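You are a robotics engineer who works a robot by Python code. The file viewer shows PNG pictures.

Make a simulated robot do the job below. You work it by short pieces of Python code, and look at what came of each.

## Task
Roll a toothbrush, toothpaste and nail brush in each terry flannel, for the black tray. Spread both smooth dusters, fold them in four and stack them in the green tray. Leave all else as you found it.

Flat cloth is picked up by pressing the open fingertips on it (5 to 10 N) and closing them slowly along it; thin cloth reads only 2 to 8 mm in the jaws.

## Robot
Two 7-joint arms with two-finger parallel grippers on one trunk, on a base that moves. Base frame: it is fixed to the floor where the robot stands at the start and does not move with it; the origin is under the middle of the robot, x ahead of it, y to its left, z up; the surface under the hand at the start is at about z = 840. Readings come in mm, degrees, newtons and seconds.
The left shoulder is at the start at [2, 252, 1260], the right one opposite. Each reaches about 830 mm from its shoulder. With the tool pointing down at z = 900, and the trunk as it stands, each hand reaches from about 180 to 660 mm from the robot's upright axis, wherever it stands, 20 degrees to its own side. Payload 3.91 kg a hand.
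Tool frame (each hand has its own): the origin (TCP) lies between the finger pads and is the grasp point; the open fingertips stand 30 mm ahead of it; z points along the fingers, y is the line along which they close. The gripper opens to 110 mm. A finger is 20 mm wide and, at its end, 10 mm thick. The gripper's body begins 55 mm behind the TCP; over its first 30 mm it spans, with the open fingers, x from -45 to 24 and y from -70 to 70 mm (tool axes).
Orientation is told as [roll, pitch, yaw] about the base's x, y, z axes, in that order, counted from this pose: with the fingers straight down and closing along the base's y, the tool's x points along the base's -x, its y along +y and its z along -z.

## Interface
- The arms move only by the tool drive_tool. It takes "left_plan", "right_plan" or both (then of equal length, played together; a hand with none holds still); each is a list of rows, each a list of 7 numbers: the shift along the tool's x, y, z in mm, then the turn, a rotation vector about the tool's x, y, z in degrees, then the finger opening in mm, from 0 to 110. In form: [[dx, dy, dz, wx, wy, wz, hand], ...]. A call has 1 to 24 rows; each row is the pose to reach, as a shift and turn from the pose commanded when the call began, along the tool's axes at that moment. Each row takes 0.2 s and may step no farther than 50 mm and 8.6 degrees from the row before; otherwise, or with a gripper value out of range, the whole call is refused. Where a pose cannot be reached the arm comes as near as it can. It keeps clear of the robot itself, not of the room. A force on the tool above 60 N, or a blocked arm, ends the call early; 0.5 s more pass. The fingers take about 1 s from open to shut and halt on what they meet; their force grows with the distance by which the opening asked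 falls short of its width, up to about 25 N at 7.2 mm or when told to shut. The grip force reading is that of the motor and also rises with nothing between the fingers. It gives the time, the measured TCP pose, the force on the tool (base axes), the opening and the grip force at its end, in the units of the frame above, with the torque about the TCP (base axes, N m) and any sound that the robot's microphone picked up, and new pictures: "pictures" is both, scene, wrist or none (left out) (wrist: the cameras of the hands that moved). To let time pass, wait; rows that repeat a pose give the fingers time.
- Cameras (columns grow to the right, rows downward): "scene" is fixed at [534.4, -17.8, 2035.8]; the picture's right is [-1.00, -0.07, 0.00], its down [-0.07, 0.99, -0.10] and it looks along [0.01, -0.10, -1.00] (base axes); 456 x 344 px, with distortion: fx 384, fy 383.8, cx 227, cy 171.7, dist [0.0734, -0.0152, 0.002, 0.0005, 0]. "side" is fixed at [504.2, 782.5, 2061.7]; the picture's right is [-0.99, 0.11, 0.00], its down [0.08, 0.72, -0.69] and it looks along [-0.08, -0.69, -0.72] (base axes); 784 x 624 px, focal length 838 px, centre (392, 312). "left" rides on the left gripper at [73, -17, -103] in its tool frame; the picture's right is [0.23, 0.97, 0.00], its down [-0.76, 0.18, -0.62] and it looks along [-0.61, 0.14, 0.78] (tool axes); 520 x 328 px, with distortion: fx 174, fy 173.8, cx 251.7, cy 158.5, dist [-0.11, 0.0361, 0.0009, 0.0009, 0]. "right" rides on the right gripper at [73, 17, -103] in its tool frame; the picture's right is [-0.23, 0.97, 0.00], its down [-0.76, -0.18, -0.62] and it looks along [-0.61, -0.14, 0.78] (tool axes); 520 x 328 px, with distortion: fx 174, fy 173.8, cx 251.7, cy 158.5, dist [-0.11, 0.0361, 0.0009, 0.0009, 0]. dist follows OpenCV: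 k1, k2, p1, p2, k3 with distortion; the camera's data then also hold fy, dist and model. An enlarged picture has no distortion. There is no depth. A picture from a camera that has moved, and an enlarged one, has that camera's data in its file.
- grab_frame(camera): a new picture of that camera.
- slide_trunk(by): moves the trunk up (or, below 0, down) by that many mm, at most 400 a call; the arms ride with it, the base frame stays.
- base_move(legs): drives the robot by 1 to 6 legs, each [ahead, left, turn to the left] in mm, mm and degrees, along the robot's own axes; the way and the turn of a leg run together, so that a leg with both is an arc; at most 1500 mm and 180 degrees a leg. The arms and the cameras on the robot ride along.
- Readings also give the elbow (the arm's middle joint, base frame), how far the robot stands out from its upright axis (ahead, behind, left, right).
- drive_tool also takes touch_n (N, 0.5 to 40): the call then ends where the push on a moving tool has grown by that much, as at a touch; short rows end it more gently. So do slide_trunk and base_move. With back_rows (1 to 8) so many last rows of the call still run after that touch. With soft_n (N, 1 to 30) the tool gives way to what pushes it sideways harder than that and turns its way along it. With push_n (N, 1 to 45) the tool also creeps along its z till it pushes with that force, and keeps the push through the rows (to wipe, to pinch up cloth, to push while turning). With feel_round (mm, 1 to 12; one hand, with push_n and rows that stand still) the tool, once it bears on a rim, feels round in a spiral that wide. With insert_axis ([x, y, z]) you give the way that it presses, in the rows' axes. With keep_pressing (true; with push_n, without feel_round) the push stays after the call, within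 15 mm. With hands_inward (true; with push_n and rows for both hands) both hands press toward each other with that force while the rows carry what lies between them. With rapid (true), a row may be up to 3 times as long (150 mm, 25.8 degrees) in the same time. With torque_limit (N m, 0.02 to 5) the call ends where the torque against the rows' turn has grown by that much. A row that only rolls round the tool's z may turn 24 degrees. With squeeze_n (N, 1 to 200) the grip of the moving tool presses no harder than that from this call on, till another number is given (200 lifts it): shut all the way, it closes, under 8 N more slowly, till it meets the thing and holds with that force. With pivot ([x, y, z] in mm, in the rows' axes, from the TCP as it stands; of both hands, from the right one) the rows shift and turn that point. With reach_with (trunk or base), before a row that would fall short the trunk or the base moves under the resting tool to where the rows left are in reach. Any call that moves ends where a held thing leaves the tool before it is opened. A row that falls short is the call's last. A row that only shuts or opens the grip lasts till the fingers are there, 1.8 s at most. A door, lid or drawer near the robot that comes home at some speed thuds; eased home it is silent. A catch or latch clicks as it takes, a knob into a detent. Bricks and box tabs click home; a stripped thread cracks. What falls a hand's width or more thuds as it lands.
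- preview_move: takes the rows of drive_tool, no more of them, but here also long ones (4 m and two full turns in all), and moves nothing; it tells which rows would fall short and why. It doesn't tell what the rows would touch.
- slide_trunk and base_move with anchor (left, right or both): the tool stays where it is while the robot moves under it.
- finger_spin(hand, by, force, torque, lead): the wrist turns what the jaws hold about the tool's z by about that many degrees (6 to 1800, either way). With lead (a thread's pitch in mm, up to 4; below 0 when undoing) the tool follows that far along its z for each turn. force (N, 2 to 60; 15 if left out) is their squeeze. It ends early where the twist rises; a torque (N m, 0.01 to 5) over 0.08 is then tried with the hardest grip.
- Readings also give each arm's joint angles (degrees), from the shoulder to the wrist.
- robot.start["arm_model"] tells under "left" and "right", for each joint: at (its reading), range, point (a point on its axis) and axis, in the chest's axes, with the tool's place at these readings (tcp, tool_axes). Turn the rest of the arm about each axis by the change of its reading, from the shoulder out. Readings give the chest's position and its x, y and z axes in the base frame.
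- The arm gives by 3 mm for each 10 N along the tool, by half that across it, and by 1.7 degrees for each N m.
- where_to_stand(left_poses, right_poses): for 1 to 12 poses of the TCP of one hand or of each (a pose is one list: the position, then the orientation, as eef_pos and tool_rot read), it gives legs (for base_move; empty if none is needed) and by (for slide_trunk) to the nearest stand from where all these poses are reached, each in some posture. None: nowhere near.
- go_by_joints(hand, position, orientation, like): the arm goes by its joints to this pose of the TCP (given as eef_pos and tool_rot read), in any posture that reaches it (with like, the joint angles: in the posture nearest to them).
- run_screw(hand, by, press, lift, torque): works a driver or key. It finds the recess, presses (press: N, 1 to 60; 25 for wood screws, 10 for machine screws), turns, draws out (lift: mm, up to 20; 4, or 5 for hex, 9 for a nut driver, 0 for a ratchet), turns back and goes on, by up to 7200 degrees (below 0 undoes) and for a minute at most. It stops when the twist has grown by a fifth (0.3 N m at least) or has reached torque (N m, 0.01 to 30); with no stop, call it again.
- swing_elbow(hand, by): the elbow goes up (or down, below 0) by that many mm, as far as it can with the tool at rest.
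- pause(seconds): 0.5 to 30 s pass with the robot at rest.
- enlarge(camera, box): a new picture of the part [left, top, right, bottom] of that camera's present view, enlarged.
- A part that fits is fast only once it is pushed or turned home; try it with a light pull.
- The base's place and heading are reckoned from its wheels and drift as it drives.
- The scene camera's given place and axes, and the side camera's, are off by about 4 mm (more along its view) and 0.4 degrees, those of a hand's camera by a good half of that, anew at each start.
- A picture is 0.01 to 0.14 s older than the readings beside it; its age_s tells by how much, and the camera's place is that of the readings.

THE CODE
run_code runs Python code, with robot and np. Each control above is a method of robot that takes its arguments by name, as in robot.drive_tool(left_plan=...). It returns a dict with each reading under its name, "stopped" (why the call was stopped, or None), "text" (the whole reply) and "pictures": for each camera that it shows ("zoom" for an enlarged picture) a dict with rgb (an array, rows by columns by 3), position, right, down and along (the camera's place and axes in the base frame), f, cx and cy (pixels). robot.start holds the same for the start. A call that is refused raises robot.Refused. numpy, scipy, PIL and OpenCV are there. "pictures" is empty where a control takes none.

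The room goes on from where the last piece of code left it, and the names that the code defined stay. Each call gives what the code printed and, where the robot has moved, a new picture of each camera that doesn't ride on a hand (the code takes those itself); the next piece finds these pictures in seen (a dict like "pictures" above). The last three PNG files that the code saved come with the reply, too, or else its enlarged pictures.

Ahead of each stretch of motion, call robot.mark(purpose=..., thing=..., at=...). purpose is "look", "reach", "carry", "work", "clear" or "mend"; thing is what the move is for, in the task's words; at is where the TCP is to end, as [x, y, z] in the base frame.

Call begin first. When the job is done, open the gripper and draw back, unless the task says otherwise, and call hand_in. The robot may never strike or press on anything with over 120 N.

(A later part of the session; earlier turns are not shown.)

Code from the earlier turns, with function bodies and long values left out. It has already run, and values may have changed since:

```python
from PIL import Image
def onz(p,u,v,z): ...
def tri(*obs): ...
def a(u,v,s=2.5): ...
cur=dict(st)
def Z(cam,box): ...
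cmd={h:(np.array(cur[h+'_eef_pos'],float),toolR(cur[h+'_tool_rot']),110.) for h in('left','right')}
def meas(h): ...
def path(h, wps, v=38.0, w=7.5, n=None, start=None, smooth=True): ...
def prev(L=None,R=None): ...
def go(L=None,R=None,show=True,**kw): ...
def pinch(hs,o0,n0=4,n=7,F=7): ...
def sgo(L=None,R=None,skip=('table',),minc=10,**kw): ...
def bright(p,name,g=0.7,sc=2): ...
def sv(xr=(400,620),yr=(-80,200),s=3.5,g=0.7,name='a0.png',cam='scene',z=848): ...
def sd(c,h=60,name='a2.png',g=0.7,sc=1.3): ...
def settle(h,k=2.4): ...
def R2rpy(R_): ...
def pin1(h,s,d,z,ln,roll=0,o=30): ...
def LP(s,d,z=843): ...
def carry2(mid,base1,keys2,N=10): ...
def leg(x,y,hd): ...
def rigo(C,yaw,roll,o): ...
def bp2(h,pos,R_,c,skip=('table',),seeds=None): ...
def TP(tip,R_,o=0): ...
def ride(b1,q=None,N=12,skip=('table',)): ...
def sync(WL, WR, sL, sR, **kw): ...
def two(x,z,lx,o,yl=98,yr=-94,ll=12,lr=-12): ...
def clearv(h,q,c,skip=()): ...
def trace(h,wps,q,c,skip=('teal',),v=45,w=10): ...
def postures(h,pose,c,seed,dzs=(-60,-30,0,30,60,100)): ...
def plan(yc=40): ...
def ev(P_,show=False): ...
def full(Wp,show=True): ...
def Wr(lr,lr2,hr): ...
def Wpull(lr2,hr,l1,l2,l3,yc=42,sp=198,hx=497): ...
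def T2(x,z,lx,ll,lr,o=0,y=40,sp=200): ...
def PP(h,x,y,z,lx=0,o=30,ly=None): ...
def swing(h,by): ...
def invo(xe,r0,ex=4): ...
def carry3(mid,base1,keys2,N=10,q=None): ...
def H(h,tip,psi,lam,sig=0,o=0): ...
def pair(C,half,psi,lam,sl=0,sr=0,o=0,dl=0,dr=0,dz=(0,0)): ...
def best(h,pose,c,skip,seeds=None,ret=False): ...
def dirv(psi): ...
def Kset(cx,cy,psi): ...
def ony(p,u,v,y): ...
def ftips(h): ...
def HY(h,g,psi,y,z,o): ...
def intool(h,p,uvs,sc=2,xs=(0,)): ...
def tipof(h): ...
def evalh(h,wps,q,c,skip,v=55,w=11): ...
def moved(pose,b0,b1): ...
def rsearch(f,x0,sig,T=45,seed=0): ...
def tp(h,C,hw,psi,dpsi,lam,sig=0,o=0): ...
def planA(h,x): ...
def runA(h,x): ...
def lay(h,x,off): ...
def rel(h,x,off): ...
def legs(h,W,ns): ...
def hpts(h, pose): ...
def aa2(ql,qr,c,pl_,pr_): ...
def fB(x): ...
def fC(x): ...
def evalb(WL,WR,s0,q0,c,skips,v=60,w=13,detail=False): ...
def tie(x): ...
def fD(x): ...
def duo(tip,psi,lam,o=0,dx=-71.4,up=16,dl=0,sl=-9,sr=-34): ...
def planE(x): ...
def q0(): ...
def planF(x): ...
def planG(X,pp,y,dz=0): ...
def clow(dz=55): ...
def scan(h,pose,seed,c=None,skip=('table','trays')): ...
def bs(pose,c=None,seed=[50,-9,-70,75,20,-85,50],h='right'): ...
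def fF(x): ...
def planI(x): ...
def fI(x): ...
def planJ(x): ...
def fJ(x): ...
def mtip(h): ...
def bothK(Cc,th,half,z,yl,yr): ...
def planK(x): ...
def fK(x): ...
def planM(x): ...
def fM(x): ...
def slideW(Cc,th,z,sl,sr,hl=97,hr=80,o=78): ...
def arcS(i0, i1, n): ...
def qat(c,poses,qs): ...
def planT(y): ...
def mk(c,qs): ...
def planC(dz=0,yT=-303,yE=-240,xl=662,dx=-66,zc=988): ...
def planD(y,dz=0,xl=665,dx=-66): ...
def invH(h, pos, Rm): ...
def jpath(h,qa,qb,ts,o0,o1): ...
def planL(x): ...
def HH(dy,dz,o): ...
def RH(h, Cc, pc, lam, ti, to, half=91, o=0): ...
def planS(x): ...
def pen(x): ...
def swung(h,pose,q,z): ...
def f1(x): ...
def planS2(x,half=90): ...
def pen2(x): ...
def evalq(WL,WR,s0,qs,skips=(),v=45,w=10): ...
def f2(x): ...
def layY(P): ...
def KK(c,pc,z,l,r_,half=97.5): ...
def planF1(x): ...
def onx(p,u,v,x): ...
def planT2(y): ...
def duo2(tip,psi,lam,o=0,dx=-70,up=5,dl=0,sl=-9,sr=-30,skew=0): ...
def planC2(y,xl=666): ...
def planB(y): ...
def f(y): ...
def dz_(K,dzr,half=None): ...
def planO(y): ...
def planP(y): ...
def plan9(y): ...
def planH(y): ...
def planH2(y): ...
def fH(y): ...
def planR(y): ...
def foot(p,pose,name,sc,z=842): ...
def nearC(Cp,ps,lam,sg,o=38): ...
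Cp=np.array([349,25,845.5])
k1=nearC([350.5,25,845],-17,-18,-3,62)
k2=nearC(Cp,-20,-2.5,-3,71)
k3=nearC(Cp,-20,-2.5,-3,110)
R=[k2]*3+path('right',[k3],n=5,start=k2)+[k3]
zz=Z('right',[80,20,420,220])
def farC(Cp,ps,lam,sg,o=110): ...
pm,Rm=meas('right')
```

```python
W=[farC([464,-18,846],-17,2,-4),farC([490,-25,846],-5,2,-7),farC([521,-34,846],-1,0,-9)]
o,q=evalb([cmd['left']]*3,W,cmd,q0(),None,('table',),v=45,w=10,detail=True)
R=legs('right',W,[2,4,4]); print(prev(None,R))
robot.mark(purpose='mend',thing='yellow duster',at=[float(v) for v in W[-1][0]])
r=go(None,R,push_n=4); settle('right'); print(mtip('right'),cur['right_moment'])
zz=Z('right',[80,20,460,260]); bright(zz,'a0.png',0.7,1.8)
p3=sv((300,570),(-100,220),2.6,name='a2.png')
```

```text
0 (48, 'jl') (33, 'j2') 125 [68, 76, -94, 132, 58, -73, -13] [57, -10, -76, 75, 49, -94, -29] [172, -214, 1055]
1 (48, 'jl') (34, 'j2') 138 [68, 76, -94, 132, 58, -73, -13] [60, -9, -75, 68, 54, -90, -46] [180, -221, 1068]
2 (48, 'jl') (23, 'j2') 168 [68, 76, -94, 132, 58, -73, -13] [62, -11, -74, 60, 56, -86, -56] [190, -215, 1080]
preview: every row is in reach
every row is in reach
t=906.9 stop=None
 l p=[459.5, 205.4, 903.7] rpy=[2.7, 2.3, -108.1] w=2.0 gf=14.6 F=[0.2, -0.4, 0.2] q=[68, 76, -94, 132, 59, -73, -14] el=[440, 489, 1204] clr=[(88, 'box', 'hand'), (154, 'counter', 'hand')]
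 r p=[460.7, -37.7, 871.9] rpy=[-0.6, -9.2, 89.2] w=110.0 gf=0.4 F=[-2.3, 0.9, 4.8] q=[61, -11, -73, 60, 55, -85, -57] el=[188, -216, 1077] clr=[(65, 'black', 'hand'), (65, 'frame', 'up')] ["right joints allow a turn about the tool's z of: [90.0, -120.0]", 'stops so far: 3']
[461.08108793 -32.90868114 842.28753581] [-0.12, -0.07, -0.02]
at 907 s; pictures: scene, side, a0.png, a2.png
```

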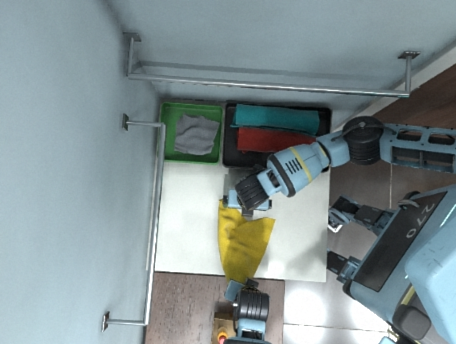

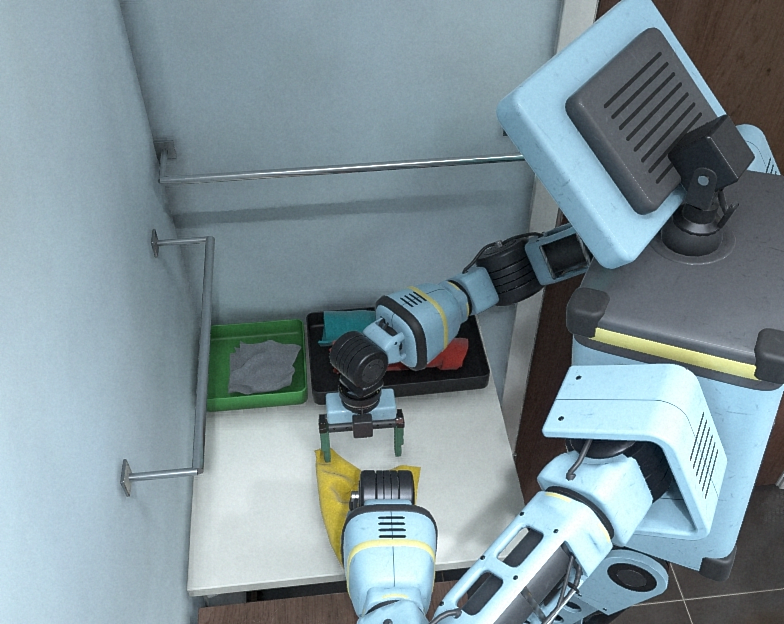

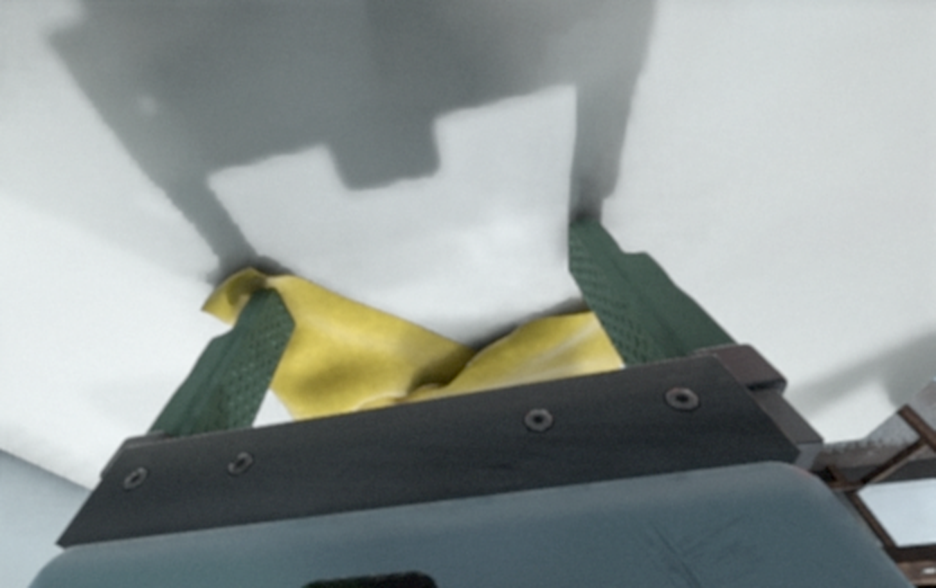

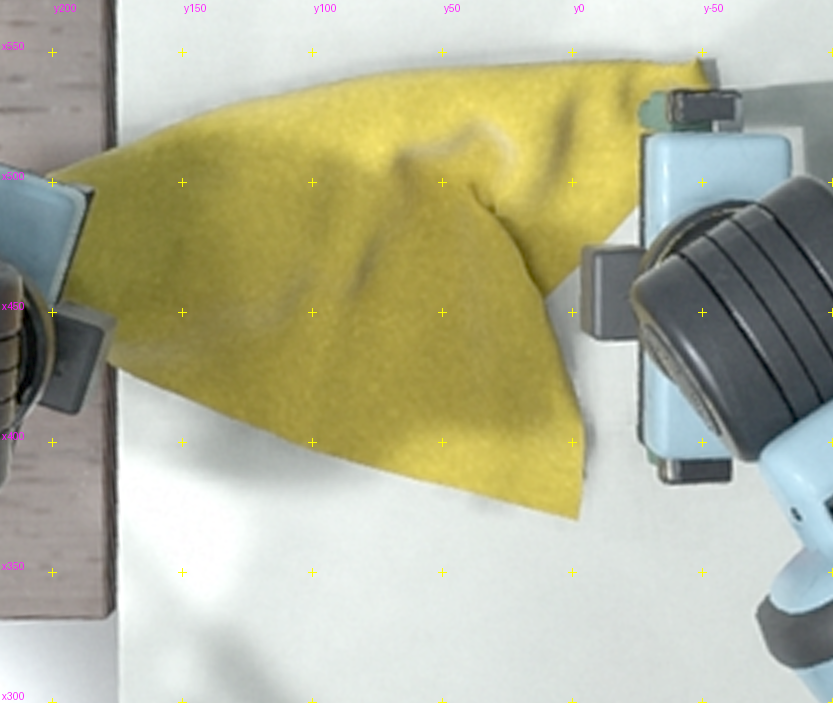

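```python
W=[H('right',[459,-33,862],-2,-1,-9,108),H('right',[425,-12,880],-8,-1,-6,66),H('right',[396,9,868],-12,0,-3,38)]
R=legs('right',W,[1,3,2])
robot.mark(purpose='mend',thing='yellow duster',at=[396,9,872])
r=sgo(None,R)
zz=Z('right',[170,40,370,190]); bright(zz,'a0.png',0.7,1.8)
foot(zz,H('right',[396,9,842],-12,0,-3,38),'a0.png',1.8)
```

```text
sim right {'c': (52, 'frame', 'up', 2), 's': 83, 'e': 0} [ 58.  -9. -77.  80.  49. -97. -29.] [ 173. -217. 1058.]
sim arm-arm 75
preview: every row is in reach
t=908.6 stop=None
 l p=[460.0, 205.2, 903.6] rpy=[2.6, 2.3, -108.1] w=2.0 gf=15.2 F=[0.2, -0.2, 0.4] q=[68, 76, -94, 132, 59, -73, -14] el=[440, 489, 1204] clr=[(88, 'box', 'hand'), (154, 'counter', 'hand')]
 r p=[396.3, 7.5, 898.4] rpy=[0.1, -2.6, 77.8] w=57.0 gf=0.1 F=[-0.5, 0.2, 0.1] q=[57, -10, -77, 80, 49, -97, -29] el=[174, -215, 1058] clr=[(65, 'frame', 'up'), (83, 'rwall', 'up')] ["right joints allow a turn about the tool's z of: [60.0, -150.0]", 'stops so far: 3']
at 909 s; pictures: scene, side, a0.png
```

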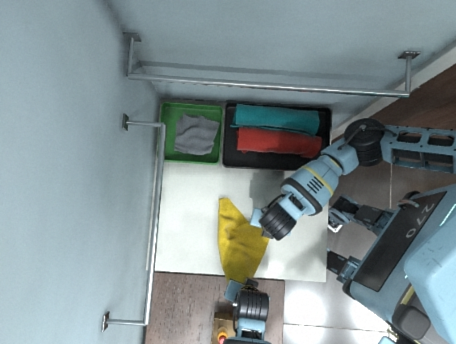

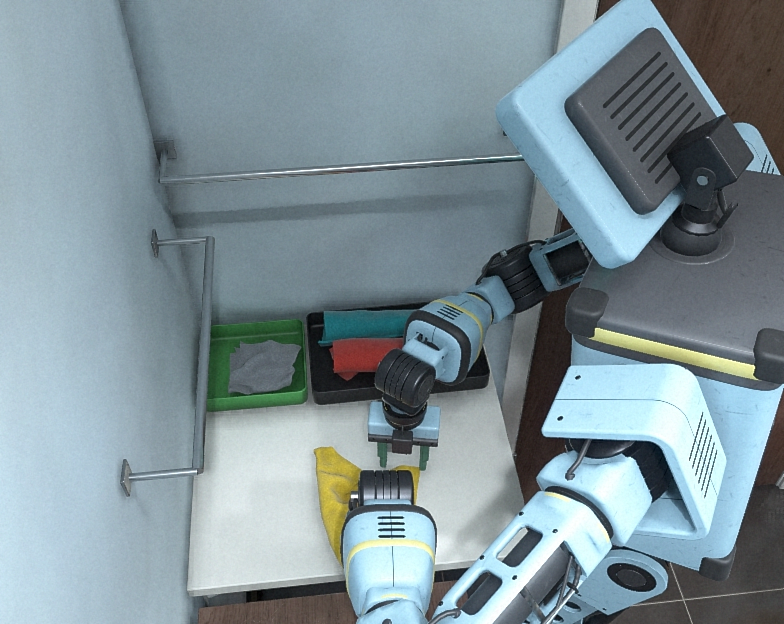

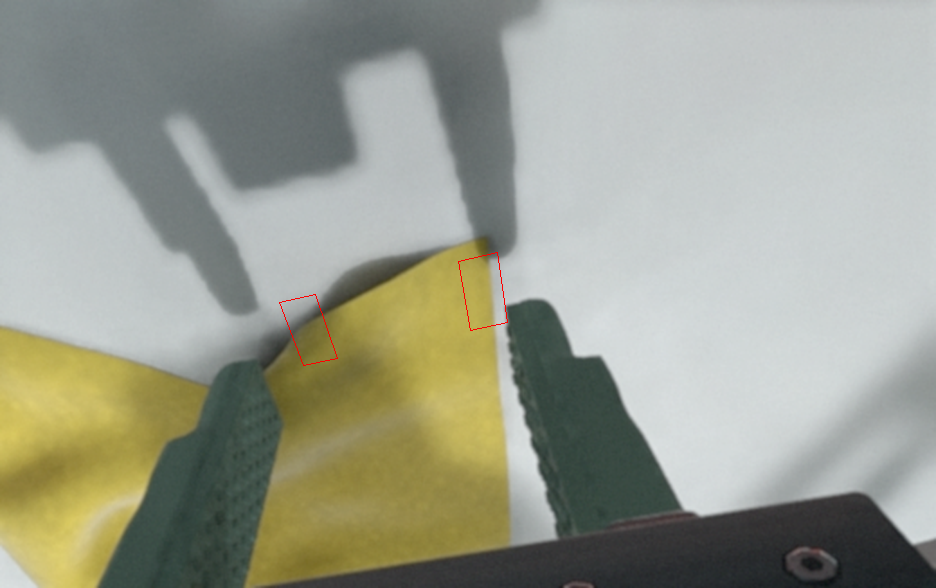

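```python
c0=onz(zz,*a(490,237,1.8),842); c1=onz(zz,*a(505,470,1.8),843); th=np.degrees(np.arctan2(*(c1-c0)[1::-1])); print(c0,c1,th)
pRc=c0+dirv(th)*19+dirv(th-90)*25.5; pRc[2]=0; print(pRc)
psR=th-90
robot.mark(purpose='mend',thing='yellow duster',at=[float(v) for v in pRc+[0,0,871]])
R=legs('right',[H('right',pRc+[0,0,858],psR,0,-2,38),H('right',pRc+[0,0,846],psR,0,-2,38)],[2,1])
r=go(None,R)
print(cur['right_width'])
zz=Z('right',[170,40,370,190]); bright(zz,'a1.png',0.7,1.8)
if abs(cur['right_width']-38)<2.5:
    r=pinch(['right'],38,n0=4,n=7,F=8); settle('right'); print(mtip('right'))
    zz=Z('right',[170,40,370,190]); bright(zz,'a0.png',0.7,1.8)
```

```text
[3.66103107e+02 6.25961501e-01 8.42000000e+02] [387.50198294  74.22741803 843.        ] 73.78874747015853
[395.89361283  11.75141787   0.        ]
t=909.7 stop=None
 l p=[460.0, 205.3, 903.5] rpy=[2.6, 2.3, -108.1] w=2.0 gf=14.6 F=[0.1, -0.2, 0.3] q=[68, 76, -94, 132, 59, -73, -14] el=[440, 489, 1204] clr=[(88, 'box', 'hand'), (154, 'counter', 'hand')]
 r p=[395.9, 11.2, 876.0] rpy=[-0.1, -1.9, 73.6] w=38.0 gf=0.2 F=[-0.1, 0.7, 0.4] q=[56, -10, -78, 77, 46, -95, -26] el=[170, -207, 1050] clr=[(74, 'frame', 'up'), (92, 'rwall', 'up')] ["right joints allow a turn about the tool's z of: [50.0, -160.0]", 'stops so far: 3']
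38.0
t=913.9 stop=None
 l p=[459.6, 205.5, 903.6] rpy=[2.7, 2.3, -108.1] w=2.0 gf=14.5 F=[0.1, -0.2, 0.6] q=[68, 76, -94, 132, 59, -73, -14] el=[440, 489, 1204] clr=[(87, 'box', 'hand'), (154, 'counter', 'hand')]
 r p=[396.5, 11.4, 871.9] rpy=[0.2, -1.8, 73.8] w=2.0 gf=15.0 F=[-1.3, 1.5, 7.4] q=[55, -11, -78, 76, 46, -95, -27] el=[170, -204, 1049] clr=[(76, 'frame', 'up'), (94, 'rwall', 'up')] ["right joints allow a turn about the tool's z of: [50.0, -160.0]", 'stops so far: 3']
[396.66233656  12.33411692 841.91498587]
at 914 s; pictures: scene, side, a1.png, a0.png
```

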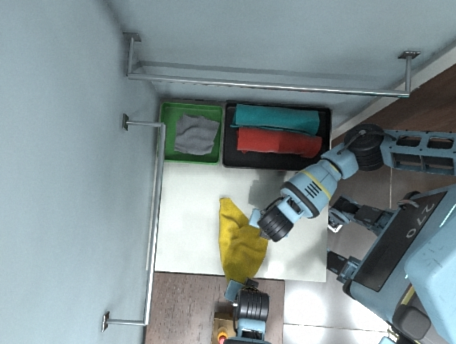

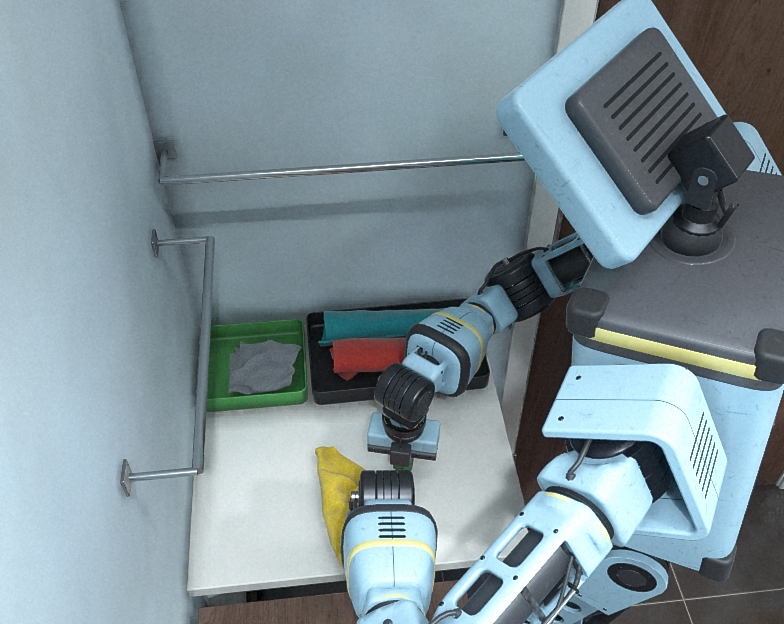

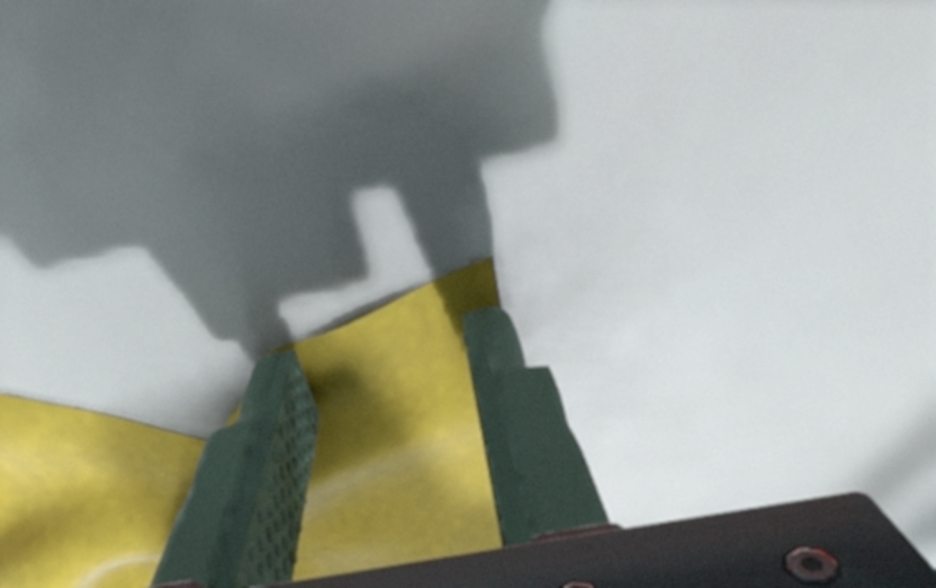

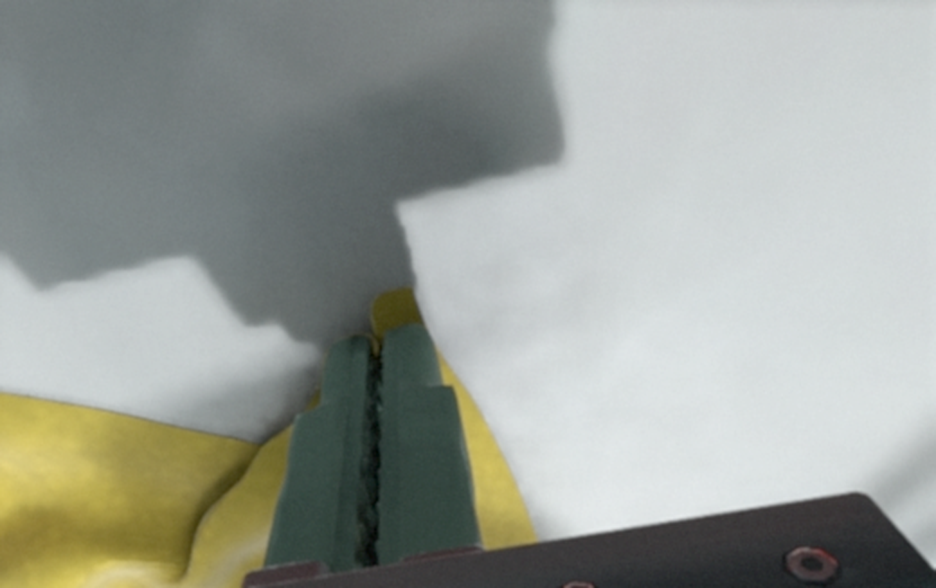

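```python
def planS(x):
    pc=-12+x[0]; e=dirv(pc); E=np.array([398+x[1],22+x[2],0.])
    P=lambda s: (E+e*s)[:2]
    K=[KK((445+x[3],92+x[4]),-18,925,(0,-10+x[5],-2+x[6]),(0,-10+x[7],-3+x[8]),102),
       KK((520+x[9],40+x[10]),-15,1020,(0,-28+x[11],-2+x[6]),(0,-32+x[12],-3+x[13]),103),
       KK(P(232),pc,1062,(x[14],-45+x[15],-2+x[16]),(x[17],-52+x[18],-3+x[19]),104),
       KK(P(215),pc,1030,(x[14],-43+x[15],-2+x[16]),(x[17],-50+x[18],-3+x[19]),104),
       KK(P(165),pc,1005,(x[14],-38+x[20],-2+x[16]),(x[17],-42+x[21],-3+x[19]),104.5),
       KK(P(95),pc,935,(x[14]*.5,-28+x[22],-2+x[16]),(x[17]*.5,-30+x[23],-3+x[24]),105),
       KK(P(38),pc,880,(0,-18+x[25],-2+x[26]),(0,-20+x[27],-3+x[28]),105),
       KK(P(0),pc,851,(0,-10+x[25],-2+x[26]),(0,-12+x[27],-3+x[28]),105)]
    return [k[0] for k in K],[k[1] for k in K]
Q0=q0()
o,q=evalb(*planS(np.zeros(29)),cmd,Q0,None,('table',),v=45,w=10,detail=True)
wS=np.array([.02,.002,.01,.001,.001,.004,.02,.004,.02,.001,.001,.004,.004,.02,.03,.004,.03,.03,.004,.03,.004,.004,.004,.004,.03,.01,.03,.01,.03])
def fS(x):
    o,q=evalb(*planS(x),cmd,Q0,None,('table',),v=80,w=18)
    m=np.minimum(o,32)
    return m.min()+0.1*m.mean()-(wS*x**2).sum()
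sg=np.array([3,10,6,12,12,6,4,6,4,15,15,7,7,4,4,6,4,4,6,4,6,6,6,6,4,5,4,5,4.])
xS=rsearch(fS,np.zeros(29),sg,T=55); print(xS.round(1))
o,q=evalb(*planS(xS),cmd,Q0,None,('table',),v=45,w=10,detail=True)
```

```text
0 (23, 'jl') (40, 'j2') 109 [72, 77, -90, 138, 58, -78, -10] [61, -7, -75, 92, 44, -101, -20] [177, -236, 1070]
1 (19, 'jl') (10, 'frame up') 113 [81, 72, -83, 138, 53, -87, -5] [71, -2, -73, 96, 35, -94, -25] [191, -275, 1119]
2 (38, 'jl') (-9, 'frame up') 116 [84, 61, -83, 124, 38, -87, -5] [75, 0, -73, 84, 24, -71, -33] [191, -295, 1140]
3 (54, 'err') (-13, 'frame up') 118 [81, 61, -84, 126, 36, -87, -2] [72, 2, -74, 86, 23, -71, -32] [182, -298, 1124]
4 (47, 'jl') (-23, 'frame up') 118 [78, 62, -86, 132, 37, -90, 3] [70, 4, -75, 93, 28, -79, -31] [169, -308, 1112]
5 (34, 'jl') (-27, 'frame up') 118 [71, 61, -90, 135, 38, -89, 9] [64, 7, -77, 99, 33, -85, -29] [145, -312, 1080]
6 (34, 'jl') (-27, 'frame up') 118 [65, 59, -93, 135, 40, -86, 12] [59, 9, -79, 100, 36, -87, -28] [125, -311, 1056]
7 (41, 'jl') (-23, 'frame up') 118 [62, 58, -94, 133, 44, -83, 12] [56, 10, -80, 100, 41, -90, -28] [114, -308, 1043]
evals 163 score 19.1
[ -2.   31.6  10.1  19.3  -9.5   3.7  -2.5  -2.1  -3.6   4.3  -0.9   1.3
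   4.6   3.9   0.3   0.3   1.   -5.   -6.7   7.6 -16.5   0.9   9.8  13.2
   5.5  -1.6  -1.2  11.4   6.9]
0 (47, 'jl') (39, 'frame up') 110 [75, 73, -89, 131, 64, -82, -14] [61, -5, -74, 91, 43, -96, -23] [173, -246, 1070]
1 (29, 'jl') (29, 'frame up') 89 [83, 70, -84, 136, 55, -90, -5] [73, -6, -72, 90, 38, -98, -26] [204, -258, 1132]
2 (41, 'brail hand') (29, 'frame up') 82 [85, 62, -83, 118, 39, -80, -11] [77, -9, -80, 72, 11, -76, -19] [217, -246, 1155]
3 (54, 'err') (39, 'frame up') 82 [82, 63, -84, 120, 38, -79, -8] [74, -8, -81, 74, 11, -77, -18] [210, -250, 1138]
4 (46, 'jl') (32, 'frame up') 76 [72, 65, -88, 132, 13, -85, 6] [73, -6, -77, 79, 24, -87, -24] [205, -256, 1133]
5 (47, 'jl') (29, 'frame up') 87 [74, 64, -85, 125, 54, -81, -6] [68, -5, -74, 78, 41, -94, -32] [193, -255, 1107]
6 (50, 'jl') (29, 'frame up') 91 [66, 62, -91, 131, 40, -83, 5] [62, -3, -77, 81, 44, -96, -32] [173, -256, 1076]
7 (54, 'err') (33, 'frame up') 91 [63, 61, -93, 130, 44, -81, 5] [59, -3, -77, 80, 47, -99, -33] [163, -252, 1060]
at 914 s; pictures: none, as the robot has not moved
```

```python
for t in scan('right',cmd['right'],Q0['right'],None,skip=('table',)):
    if 980<t[4][2]<1060 and t[0]>-5: print(t)
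x0=np.zeros(29); x0[1]=20; x0[2]=8
for z in (1020,1005):
    qs=dict(Q0); qs['right']=swung('right',cmd['right'],Q0['right'],z); print(z,qs['right'])
    o,q=evalb(*planS(x0),cmd,qs,None,('table',),v=45,w=10,detail=True)
```

```text
(28, (70, 'frame', 'up'), 80, [57, -10, -81, 76, 49, -93, -25], [174, -210, 1056])
(26, (76, 'frame', 'up'), 75, [55, -11, -78, 76, 46, -94, -27], [169, -204, 1049])
(26, (76, 'frame', 'up'), 75, [55, -11, -78, 76, 46, -94, -27], [169, -204, 1049])
(23, (82, 'frame', 'up'), 69, [53, -11, -76, 76, 43, -96, -29], [164, -198, 1041])
(20, (89, 'frame', 'up'), 63, [51, -12, -73, 76, 40, -97, -30], [159, -191, 1034])
(16, (96, 'frame', 'up'), 57, [49, -12, -71, 76, 37, -99, -32], [154, -184, 1028])
(11, (96, 'black', 'up'), 51, [47, -13, -68, 76, 34, -100, -34], [149, -177, 1022])
(7, (93, 'black', 'up'), 44, [45, -14, -66, 76, 31, -101, -36], [144, -169, 1016])
(1, (91, 'black', 'up'), 38, [43, -15, -64, 76, 28, -103, -38], [140, -161, 1012])
(-4, (90, 'black', 'up'), 31, [41, -16, -61, 76, 25, -103, -40], [135, -152, 1007])
1020 [  47.  -13.  -68.   76.   34. -100.  -34.]
0 (23, 'jl') (37, 'j2') 109 [72, 77, -90, 138, 58, -78, -10] [59, -7, -73, 92, 41, -102, -21] [173, -230, 1062]
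1 (19, 'jl') (16, 'frame up') 113 [81, 72, -83, 138, 53, -87, -5] [69, -3, -71, 96, 33, -96, -27] [189, -269, 1110]
2 (37, 'jl') (10, 'frame up') 115 [84, 62, -82, 121, 38, -84, -7] [74, -4, -71, 77, 23, -69, -36] [201, -273, 1140]
3 (54, 'err') (8, 'frame up') 118 [81, 63, -84, 123, 36, -84, -5] [71, -2, -72, 80, 22, -70, -34] [192, -277, 1122]
4 (54, 'err') (-3, 'frame up') 118 [79, 64, -85, 129, 38, -87, 0] [69, 1, -72, 88, 27, -78, -34] [179, -288, 1109]
5 (43, 'jl') (-8, 'frame up') 118 [72, 63, -89, 133, 39, -86, 6] [63, 4, -75, 93, 31, -84, -32] [155, -293, 1076]
6 (42, 'jl') (-8, 'frame up') 118 [66, 62, -92, 133, 41, -83, 8] [58, 5, -77, 95, 35, -88, -31] [134, -292, 1051]
7 (49, 'jl') (-4, 'frame up') 118 [63, 61, -93, 131, 45, -81, 8] [55, 6, -77, 95, 39, -90, -31] [123, -289, 1039]
1005 [  41.  -16.  -61.   76.   25. -103.  -40.]
0 (23, 'jl') (32, 'j2') 109 [72, 77, -90, 138, 58, -78, -10] [60, -7, -75, 92, 43, -101, -20] [177, -236, 1070]
1 (19, 'jl') (11, 'frame up') 113 [81, 72, -83, 138, 53, -87, -5] [71, -2, -73, 96, 35, -94, -25] [191, -275, 1119]
2 (37, 'jl') (6, 'frame up') 116 [84, 62, -82, 121, 38, -84, -7] [76, -3, -73, 77, 24, -68, -34] [202, -277, 1146]
3 (54, 'err') (5, 'frame up') 118 [81, 63, -84, 123, 36, -84, -5] [73, -2, -74, 80, 23, -69, -33] [193, -281, 1129]
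4 (54, 'err') (-7, 'frame up') 118 [79, 64, -85, 129, 38, -87, 0] [71, 1, -74, 88, 28, -77, -32] [181, -292, 1117]
5 (43, 'jl') (-12, 'frame up') 118 [72, 63, -89, 133, 39, -86, 6] [64, 4, -77, 93, 33, -83, -30] [158, -297, 1084]
6 (42, 'jl') (-13, 'frame up') 118 [66, 62, -92, 133, 41, -83, 8] [59, 6, -79, 95, 37, -86, -29] [138, -297, 1059]
7 (49, 'jl') (-9, 'frame up') 118 [63, 61, -93, 131, 45, -81, 8] [57, 6, -79, 95, 41, -89, -29] [128, -294, 1046]
at 914 s; pictures: none, as the robot has not moved
```

```python
x0=xS.copy(); x0[20]=-2; x0[22]=3; x0[25]=2; x0[19]=6; x0[28]=6; x0[14]=0; x0[17]=-2
xS2=rsearch(fS,x0,sg*.5,T=58,seed=3); print(xS2.round(1))
o,q=evalb(*planS(xS2),cmd,Q0,None,('table',),v=45,w=10,detail=True)
```

```text
evals 240 score 21.8
[-1.9 34.6 11.5 20.5 -0.2  5.5 -1.5 -2.9 -2.3 11.7 -5.6  1.8  7.5  3.4
  1.  -1.5  0.2 -3.1 -3.8  7.9 -0.1  0.3  8.3 12.3  6.9  2.  -0.7 10.5
  7.1]
0 (48, 'jl') (36, 'j2') 110 [75, 75, -89, 130, 67, -80, -17] [61, -7, -75, 90, 42, -97, -21] [178, -237, 1072]
1 (37, 'jl') (32, 'frame up') 96 [82, 70, -82, 134, 56, -89, -7] [73, -7, -71, 86, 41, -98, -29] [207, -255, 1136]
2 (43, 'brail hand') (32, 'frame up') 78 [84, 62, -82, 119, 37, -81, -9] [78, -10, -78, 70, 15, -75, -23] [219, -244, 1159]
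3 (54, 'err') (41, 'frame up') 78 [81, 62, -84, 120, 35, -81, -6] [75, -8, -80, 73, 14, -76, -22] [212, -248, 1142]
4 (54, 'err') (31, 'frame up') 78 [79, 64, -85, 126, 39, -84, -3] [73, -6, -77, 79, 24, -85, -25] [205, -257, 1132]
5 (54, 'err') (30, 'frame up') 82 [74, 64, -87, 126, 52, -82, -4] [68, -6, -74, 77, 40, -94, -33] [195, -251, 1109]
6 (54, 'err') (30, 'frame up') 89 [68, 62, -91, 129, 45, -81, 2] [62, -4, -77, 81, 43, -96, -32] [174, -255, 1076]
7 (54, 'err') (35, 'frame up') 89 [65, 61, -93, 128, 50, -79, 2] [59, -3, -77, 80, 46, -98, -32] [164, -250, 1061]
at 914 s; pictures: none, as the robot has not moved
```

```python
WL,WR=planS(xS2)
L,R=sync(WL[:3],WR[:3],cmd['left'],cmd['right'],v=27,w=6); print(len(L), [round(float(np.linalg.norm((l[0]+l[1]@[0,0,30])-(r_[0]+r_[1]@[0,0,30])))) for l,r_ in zip(L,R)])
robot.mark(purpose='work',thing='yellow duster',at=[float(v) for v in WL[2][0]])
r=sgo(L,R)
print(cur['left_width'],cur['right_width'])
pr=robot.grab_frame(camera='right')['pictures']['right']; pl=robot.grab_frame(camera='left')['pictures']['left']
im=np.vstack([pl['rgb'],pr['rgb']]); I=Image.fromarray((255*(im/255.)**0.7).astype(np.uint8)).resize((936,1180),Image.LANCZOS); I.save('a2.png')
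p=sd([640,-20,950],h=160,name='a1.png',g=0.8,sc=1.0)
p3=sv((480,760),(-200,160),2.4,name='a0.png',z=960)
```

```text
15 [206, 206, 206, 206, 207, 207, 207, 208, 208, 208, 209, 209, 209, 210, 210]
sim left {'c': (28, 'brail', 'hand', 14), 's': 186, 'e': 0} [ 84.  62. -83. 119.  37. -81.  -9.] [ 491.  414. 1223.]
sim right {'c': (27, 'frame', 'up', 8), 's': 81, 'e': 0} [ 78. -10. -78.  70.  15. -75. -23.] [ 219. -244. 1159.]
sim arm-arm 40
preview: every row is in reach
t=917.5 stop=None
 l p=[662.3, 82.3, 1082.5] rpy=[46.1, 1.6, -101.9] w=2.0 gf=15.8 F=[0.1, -0.4, 0.0] q=[85, 62, -84, 118, 37, -81, -9] el=[491, 413, 1226] clr=[(26, 'brail', 'hand'), (92, 'bwall', 'hand')]
 r p=[603.3, -115.4, 1080.1] rpy=[-56.4, 2.8, 68.5] w=2.0 gf=14.8 F=[-0.2, 1.2, 0.3] q=[77, -9, -78, 71, 14, -76, -23] el=[218, -244, 1156] clr=[(33, 'rrail_s', 'up'), (34, 'rrail', 'up')] ["left joints allow a turn about the tool's z of: [190.0, -270.0]", "right joints allow a turn about the tool's z of: [80.0, -180.0]", 'stops so far: 3']
2.0 2.0
at 919 s; pictures: scene, side, a2.png, a1.png, a0.png
```

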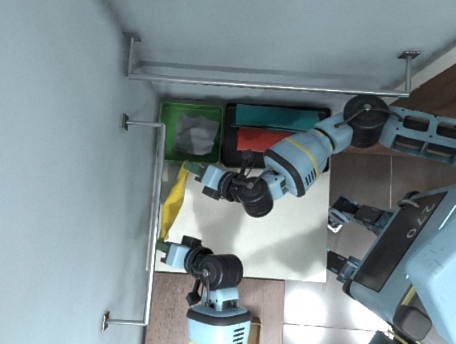

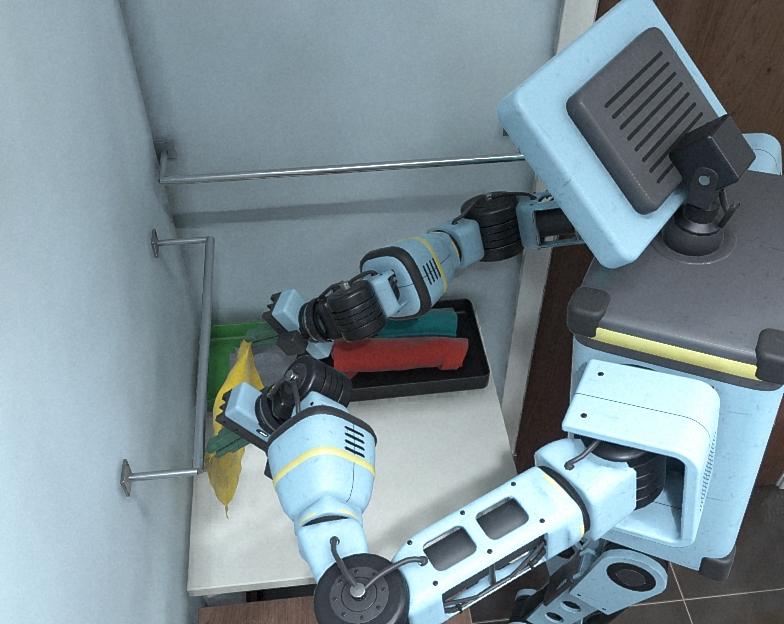

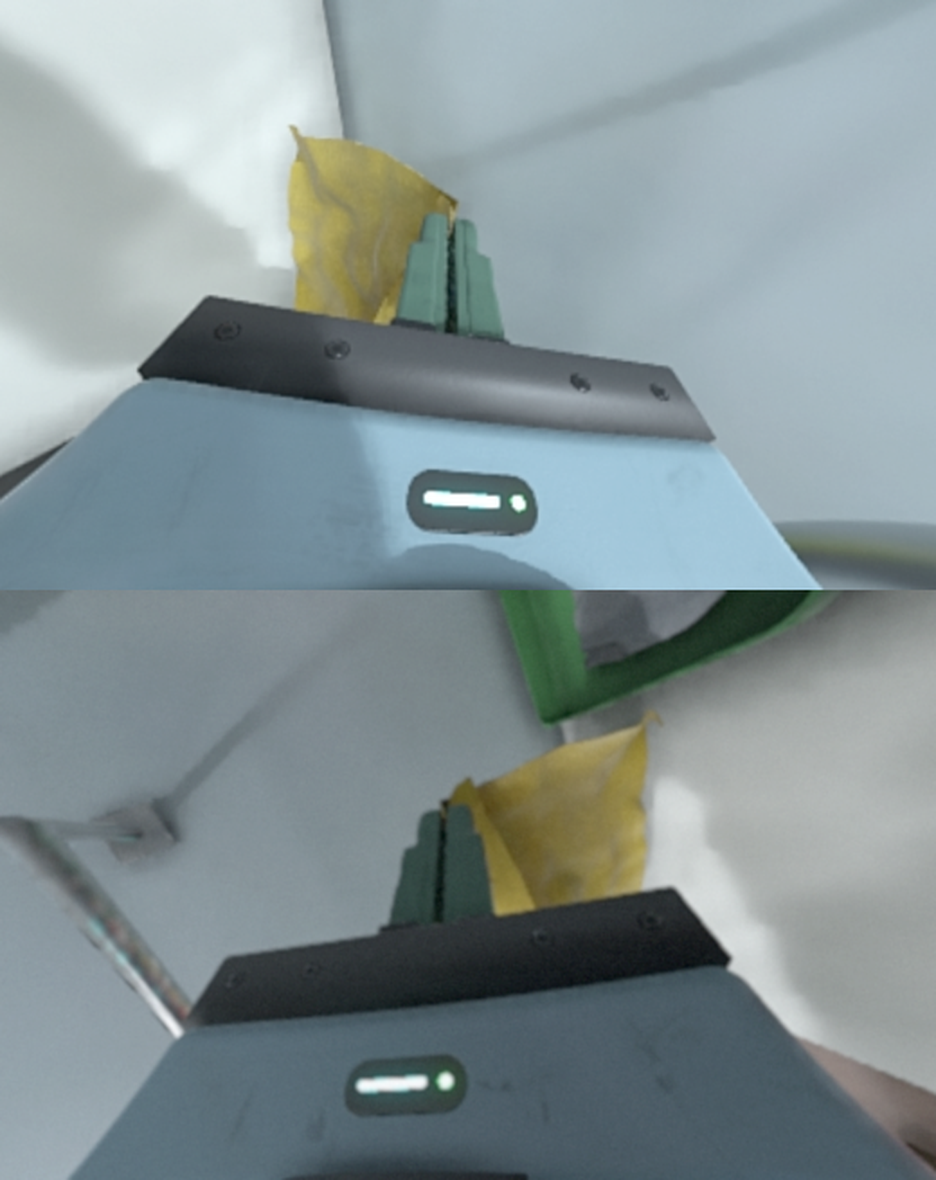

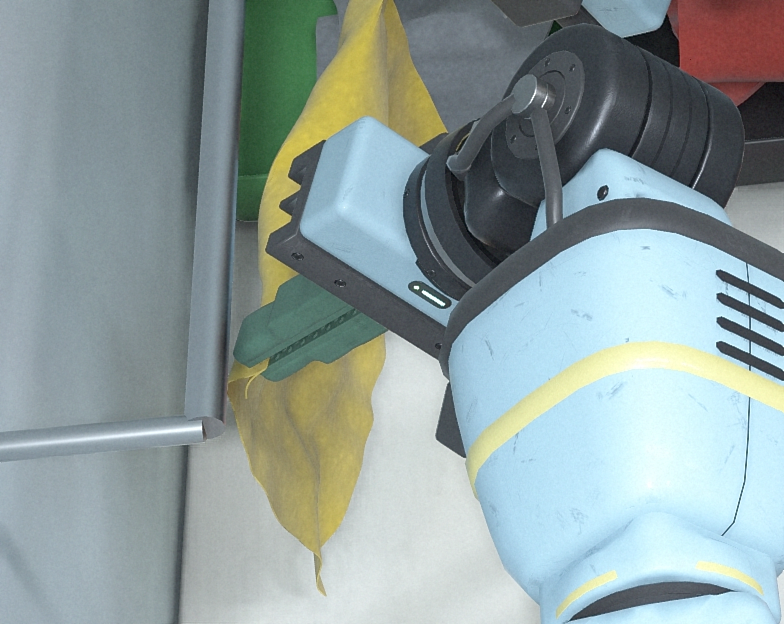

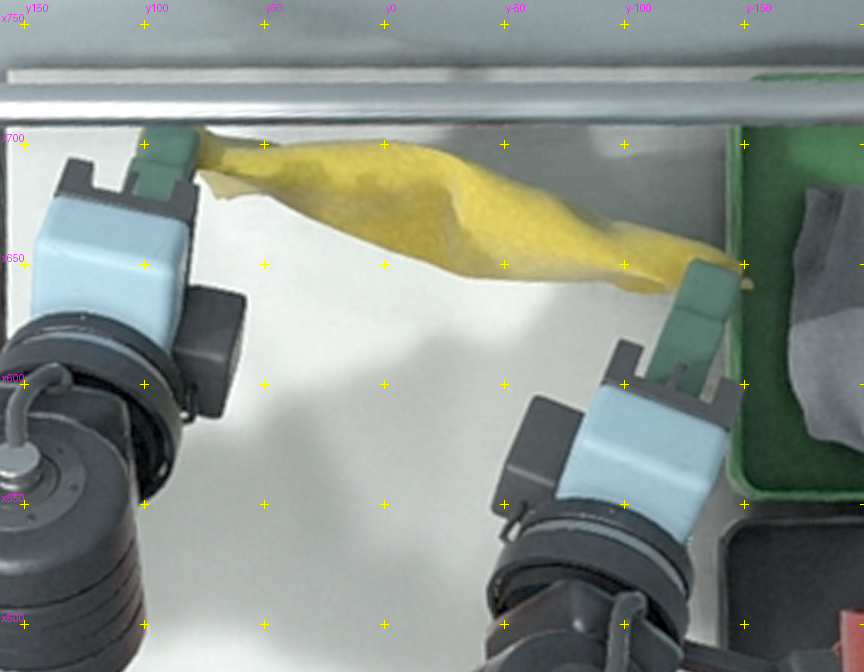

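```python
print(tri((p,324,596),(pl,291/1.8,126/1.8)))
print(mtip('left'),mtip('right'))
for z in (850,860,870): print(z,onz(pr,655/1.8,(713-590)/1.8,z).round(),onz(pr,645/1.8,(728-590)/1.8,z).round())
zr=Z('right',[230,50,390,190]); bright(zr,'a0.png',0.7,1.7)
zl=Z('left',[140,50,290,190]); bright(zl,'a1.png',0.8,1.7)
```

```text
(array([684.8,  81.3, 872.1]), [3.5, 3.5])
[ 683.57174116   78.41092524 1061.70605556] [ 626.25170728 -125.31256043 1063.51807373]
850 [ 644. -135.  850.] [ 655. -126.  850.]
860 [ 639. -135.  860.] [ 649. -127.  860.]
870 [ 633. -136.  870.] [ 643. -127.  870.]
at 920 s; pictures: a0.png, a1.png
```

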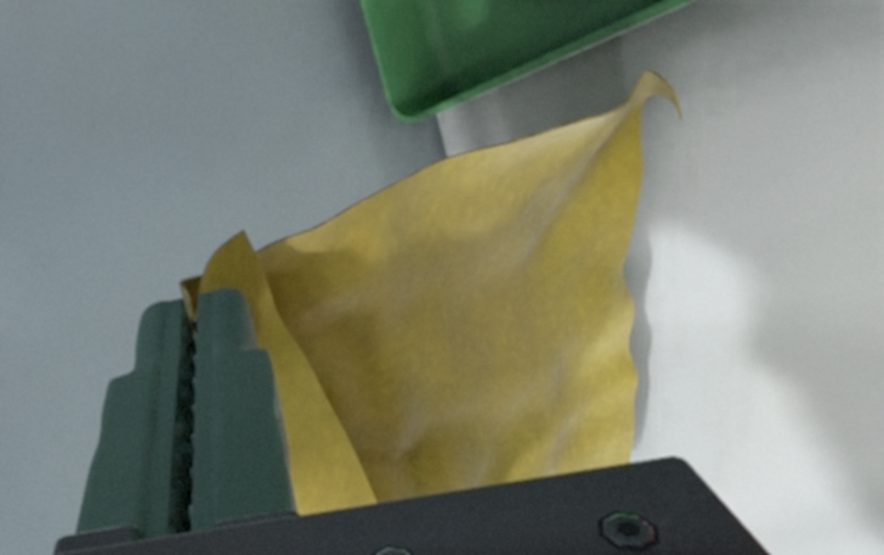

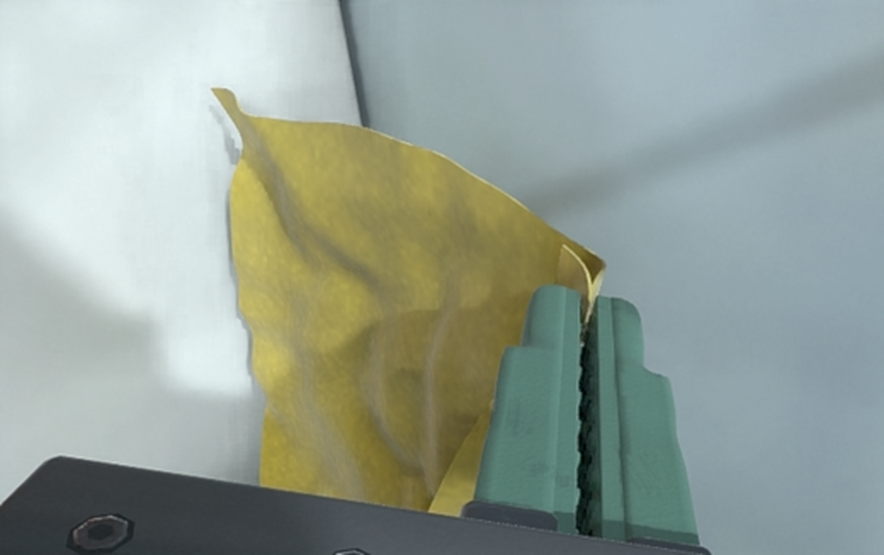

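```python
def planS2(x,S=((205,1040),(150,1016),(90,944),(38,882),(0,851))):
    pc=-12+x[0]; e=dirv(pc); E=np.array([398+x[1],22+x[2],0.])
    P=lambda s: (E+e*s)[:2]
    K=[KK(P(S[0][0]),pc,S[0][1],(x[14],-42+x[15],-2+x[16]),(x[17],-48+x[18],-3+x[19]),104),
       KK(P(S[1][0]),pc,S[1][1],(x[14],-36+x[20],-2+x[16]),(x[17],-38+x[21],-3+x[19]),104.5),
       KK(P(S[2][0]),pc,S[2][1],(x[14]*.5,-28+x[22],-2+x[16]),(x[17]*.5,-29+x[23],-3+x[24]),105),
       KK(P(S[3][0]),pc,S[3][1],(0,-18+x[25],-2+x[26]),(0,-20+x[27],-3+x[28]),105),
       KK(P(S[4][0]),pc,S[4][1],(0,-10+x[25],-2+x[26]),(0,-12+x[27],-3+x[28]),105)]
    return [k[0] for k in K],[k[1] for k in K]
WL,WR=planS2(xS2)
o,q=evalb(WL,WR,cmd,q0(),None,('table',),v=45,w=10,detail=True)
if o.min()>24:
    L,R=sync(WL[:4],WR[:4],cmd['left'],cmd['right'],v=22,w=6); print(len(L))
    robot.mark(purpose='work',thing='yellow duster',at=[float(v) for v in WL[4][0]])
    r=sgo(L,R)
    pr=robot.grab_frame(camera='right')['pictures']['right']; pl=robot.grab_frame(camera='left')['pictures']['left']
    im=np.vstack([pl['rgb'],pr['rgb']]); I=Image.fromarray((255*(im/255.)**0.7).astype(np.uint8)).resize((936,1180),Image.LANCZOS); I.save('a2.png')
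    p=sd([520,0,850],h=160,name='a1.png',g=0.8,sc=1.0)
    p3=sv((380,720),(-180,190),2.3,name='a0.png',z=843)
```

```text
0 (54, 'err') (38, 'frame up') 78 [83, 63, -85, 122, 37, -82, -6] [75, -8, -78, 75, 16, -79, -23] [211, -251, 1145]
1 (54, 'err') (31, 'frame up') 77 [81, 65, -85, 128, 43, -86, -3] [73, -6, -75, 81, 27, -90, -27] [205, -257, 1136]
2 (54, 'err') (31, 'frame up') 82 [76, 64, -88, 127, 53, -82, -4] [68, -6, -73, 78, 41, -96, -33] [195, -250, 1110]
3 (54, 'err') (32, 'frame up') 89 [69, 62, -93, 129, 46, -80, 3] [62, -4, -76, 81, 42, -96, -33] [173, -253, 1075]
4 (54, 'err') (35, 'frame up') 89 [66, 61, -94, 128, 50, -78, 2] [58, -4, -77, 80, 45, -99, -33] [162, -248, 1059]
13
sim left {'c': (42, 'brail', 'hand', 0), 's': 177, 'e': 0.3} [ 69.  62. -93. 129.  46. -80.   3.] [ 474.  426. 1174.]
sim right {'c': (26, 'frame', 'up', 4), 's': 104, 'e': 0} [ 62.  -4. -76.  81.  42. -96. -33.] [ 173. -253. 1075.]
sim arm-arm 39
preview: every row is in reach
t=922.7 stop=None
 l p=[486.5, 127.7, 911.5] rpy=[15.6, 2.8, -103.3] w=2.0 gf=15.1 F=[0.2, -0.6, 0.5] q=[70, 62, -94, 129, 47, -80, 2] el=[476, 425, 1177] clr=[(123, 'box', 'hand'), (150, 'brail', 'fore')]
 r p=[434.4, -76.5, 911.9] rpy=[-9.6, 4.2, 75.3] w=2.0 gf=14.6 F=[-0.2, 0.5, -0.3] q=[62, -4, -76, 81, 42, -96, -32] el=[172, -254, 1075] clr=[(26, 'frame', 'up'), (44, 'rwall', 'up')] ["left joints allow a turn about the tool's z of: [190.0, -180.0]", "right joints allow a turn about the tool's z of: [110.0, -150.0]", 'stops so far: 3']
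at 923 s; pictures: scene, side, a2.png, a1.png, a0.png
```

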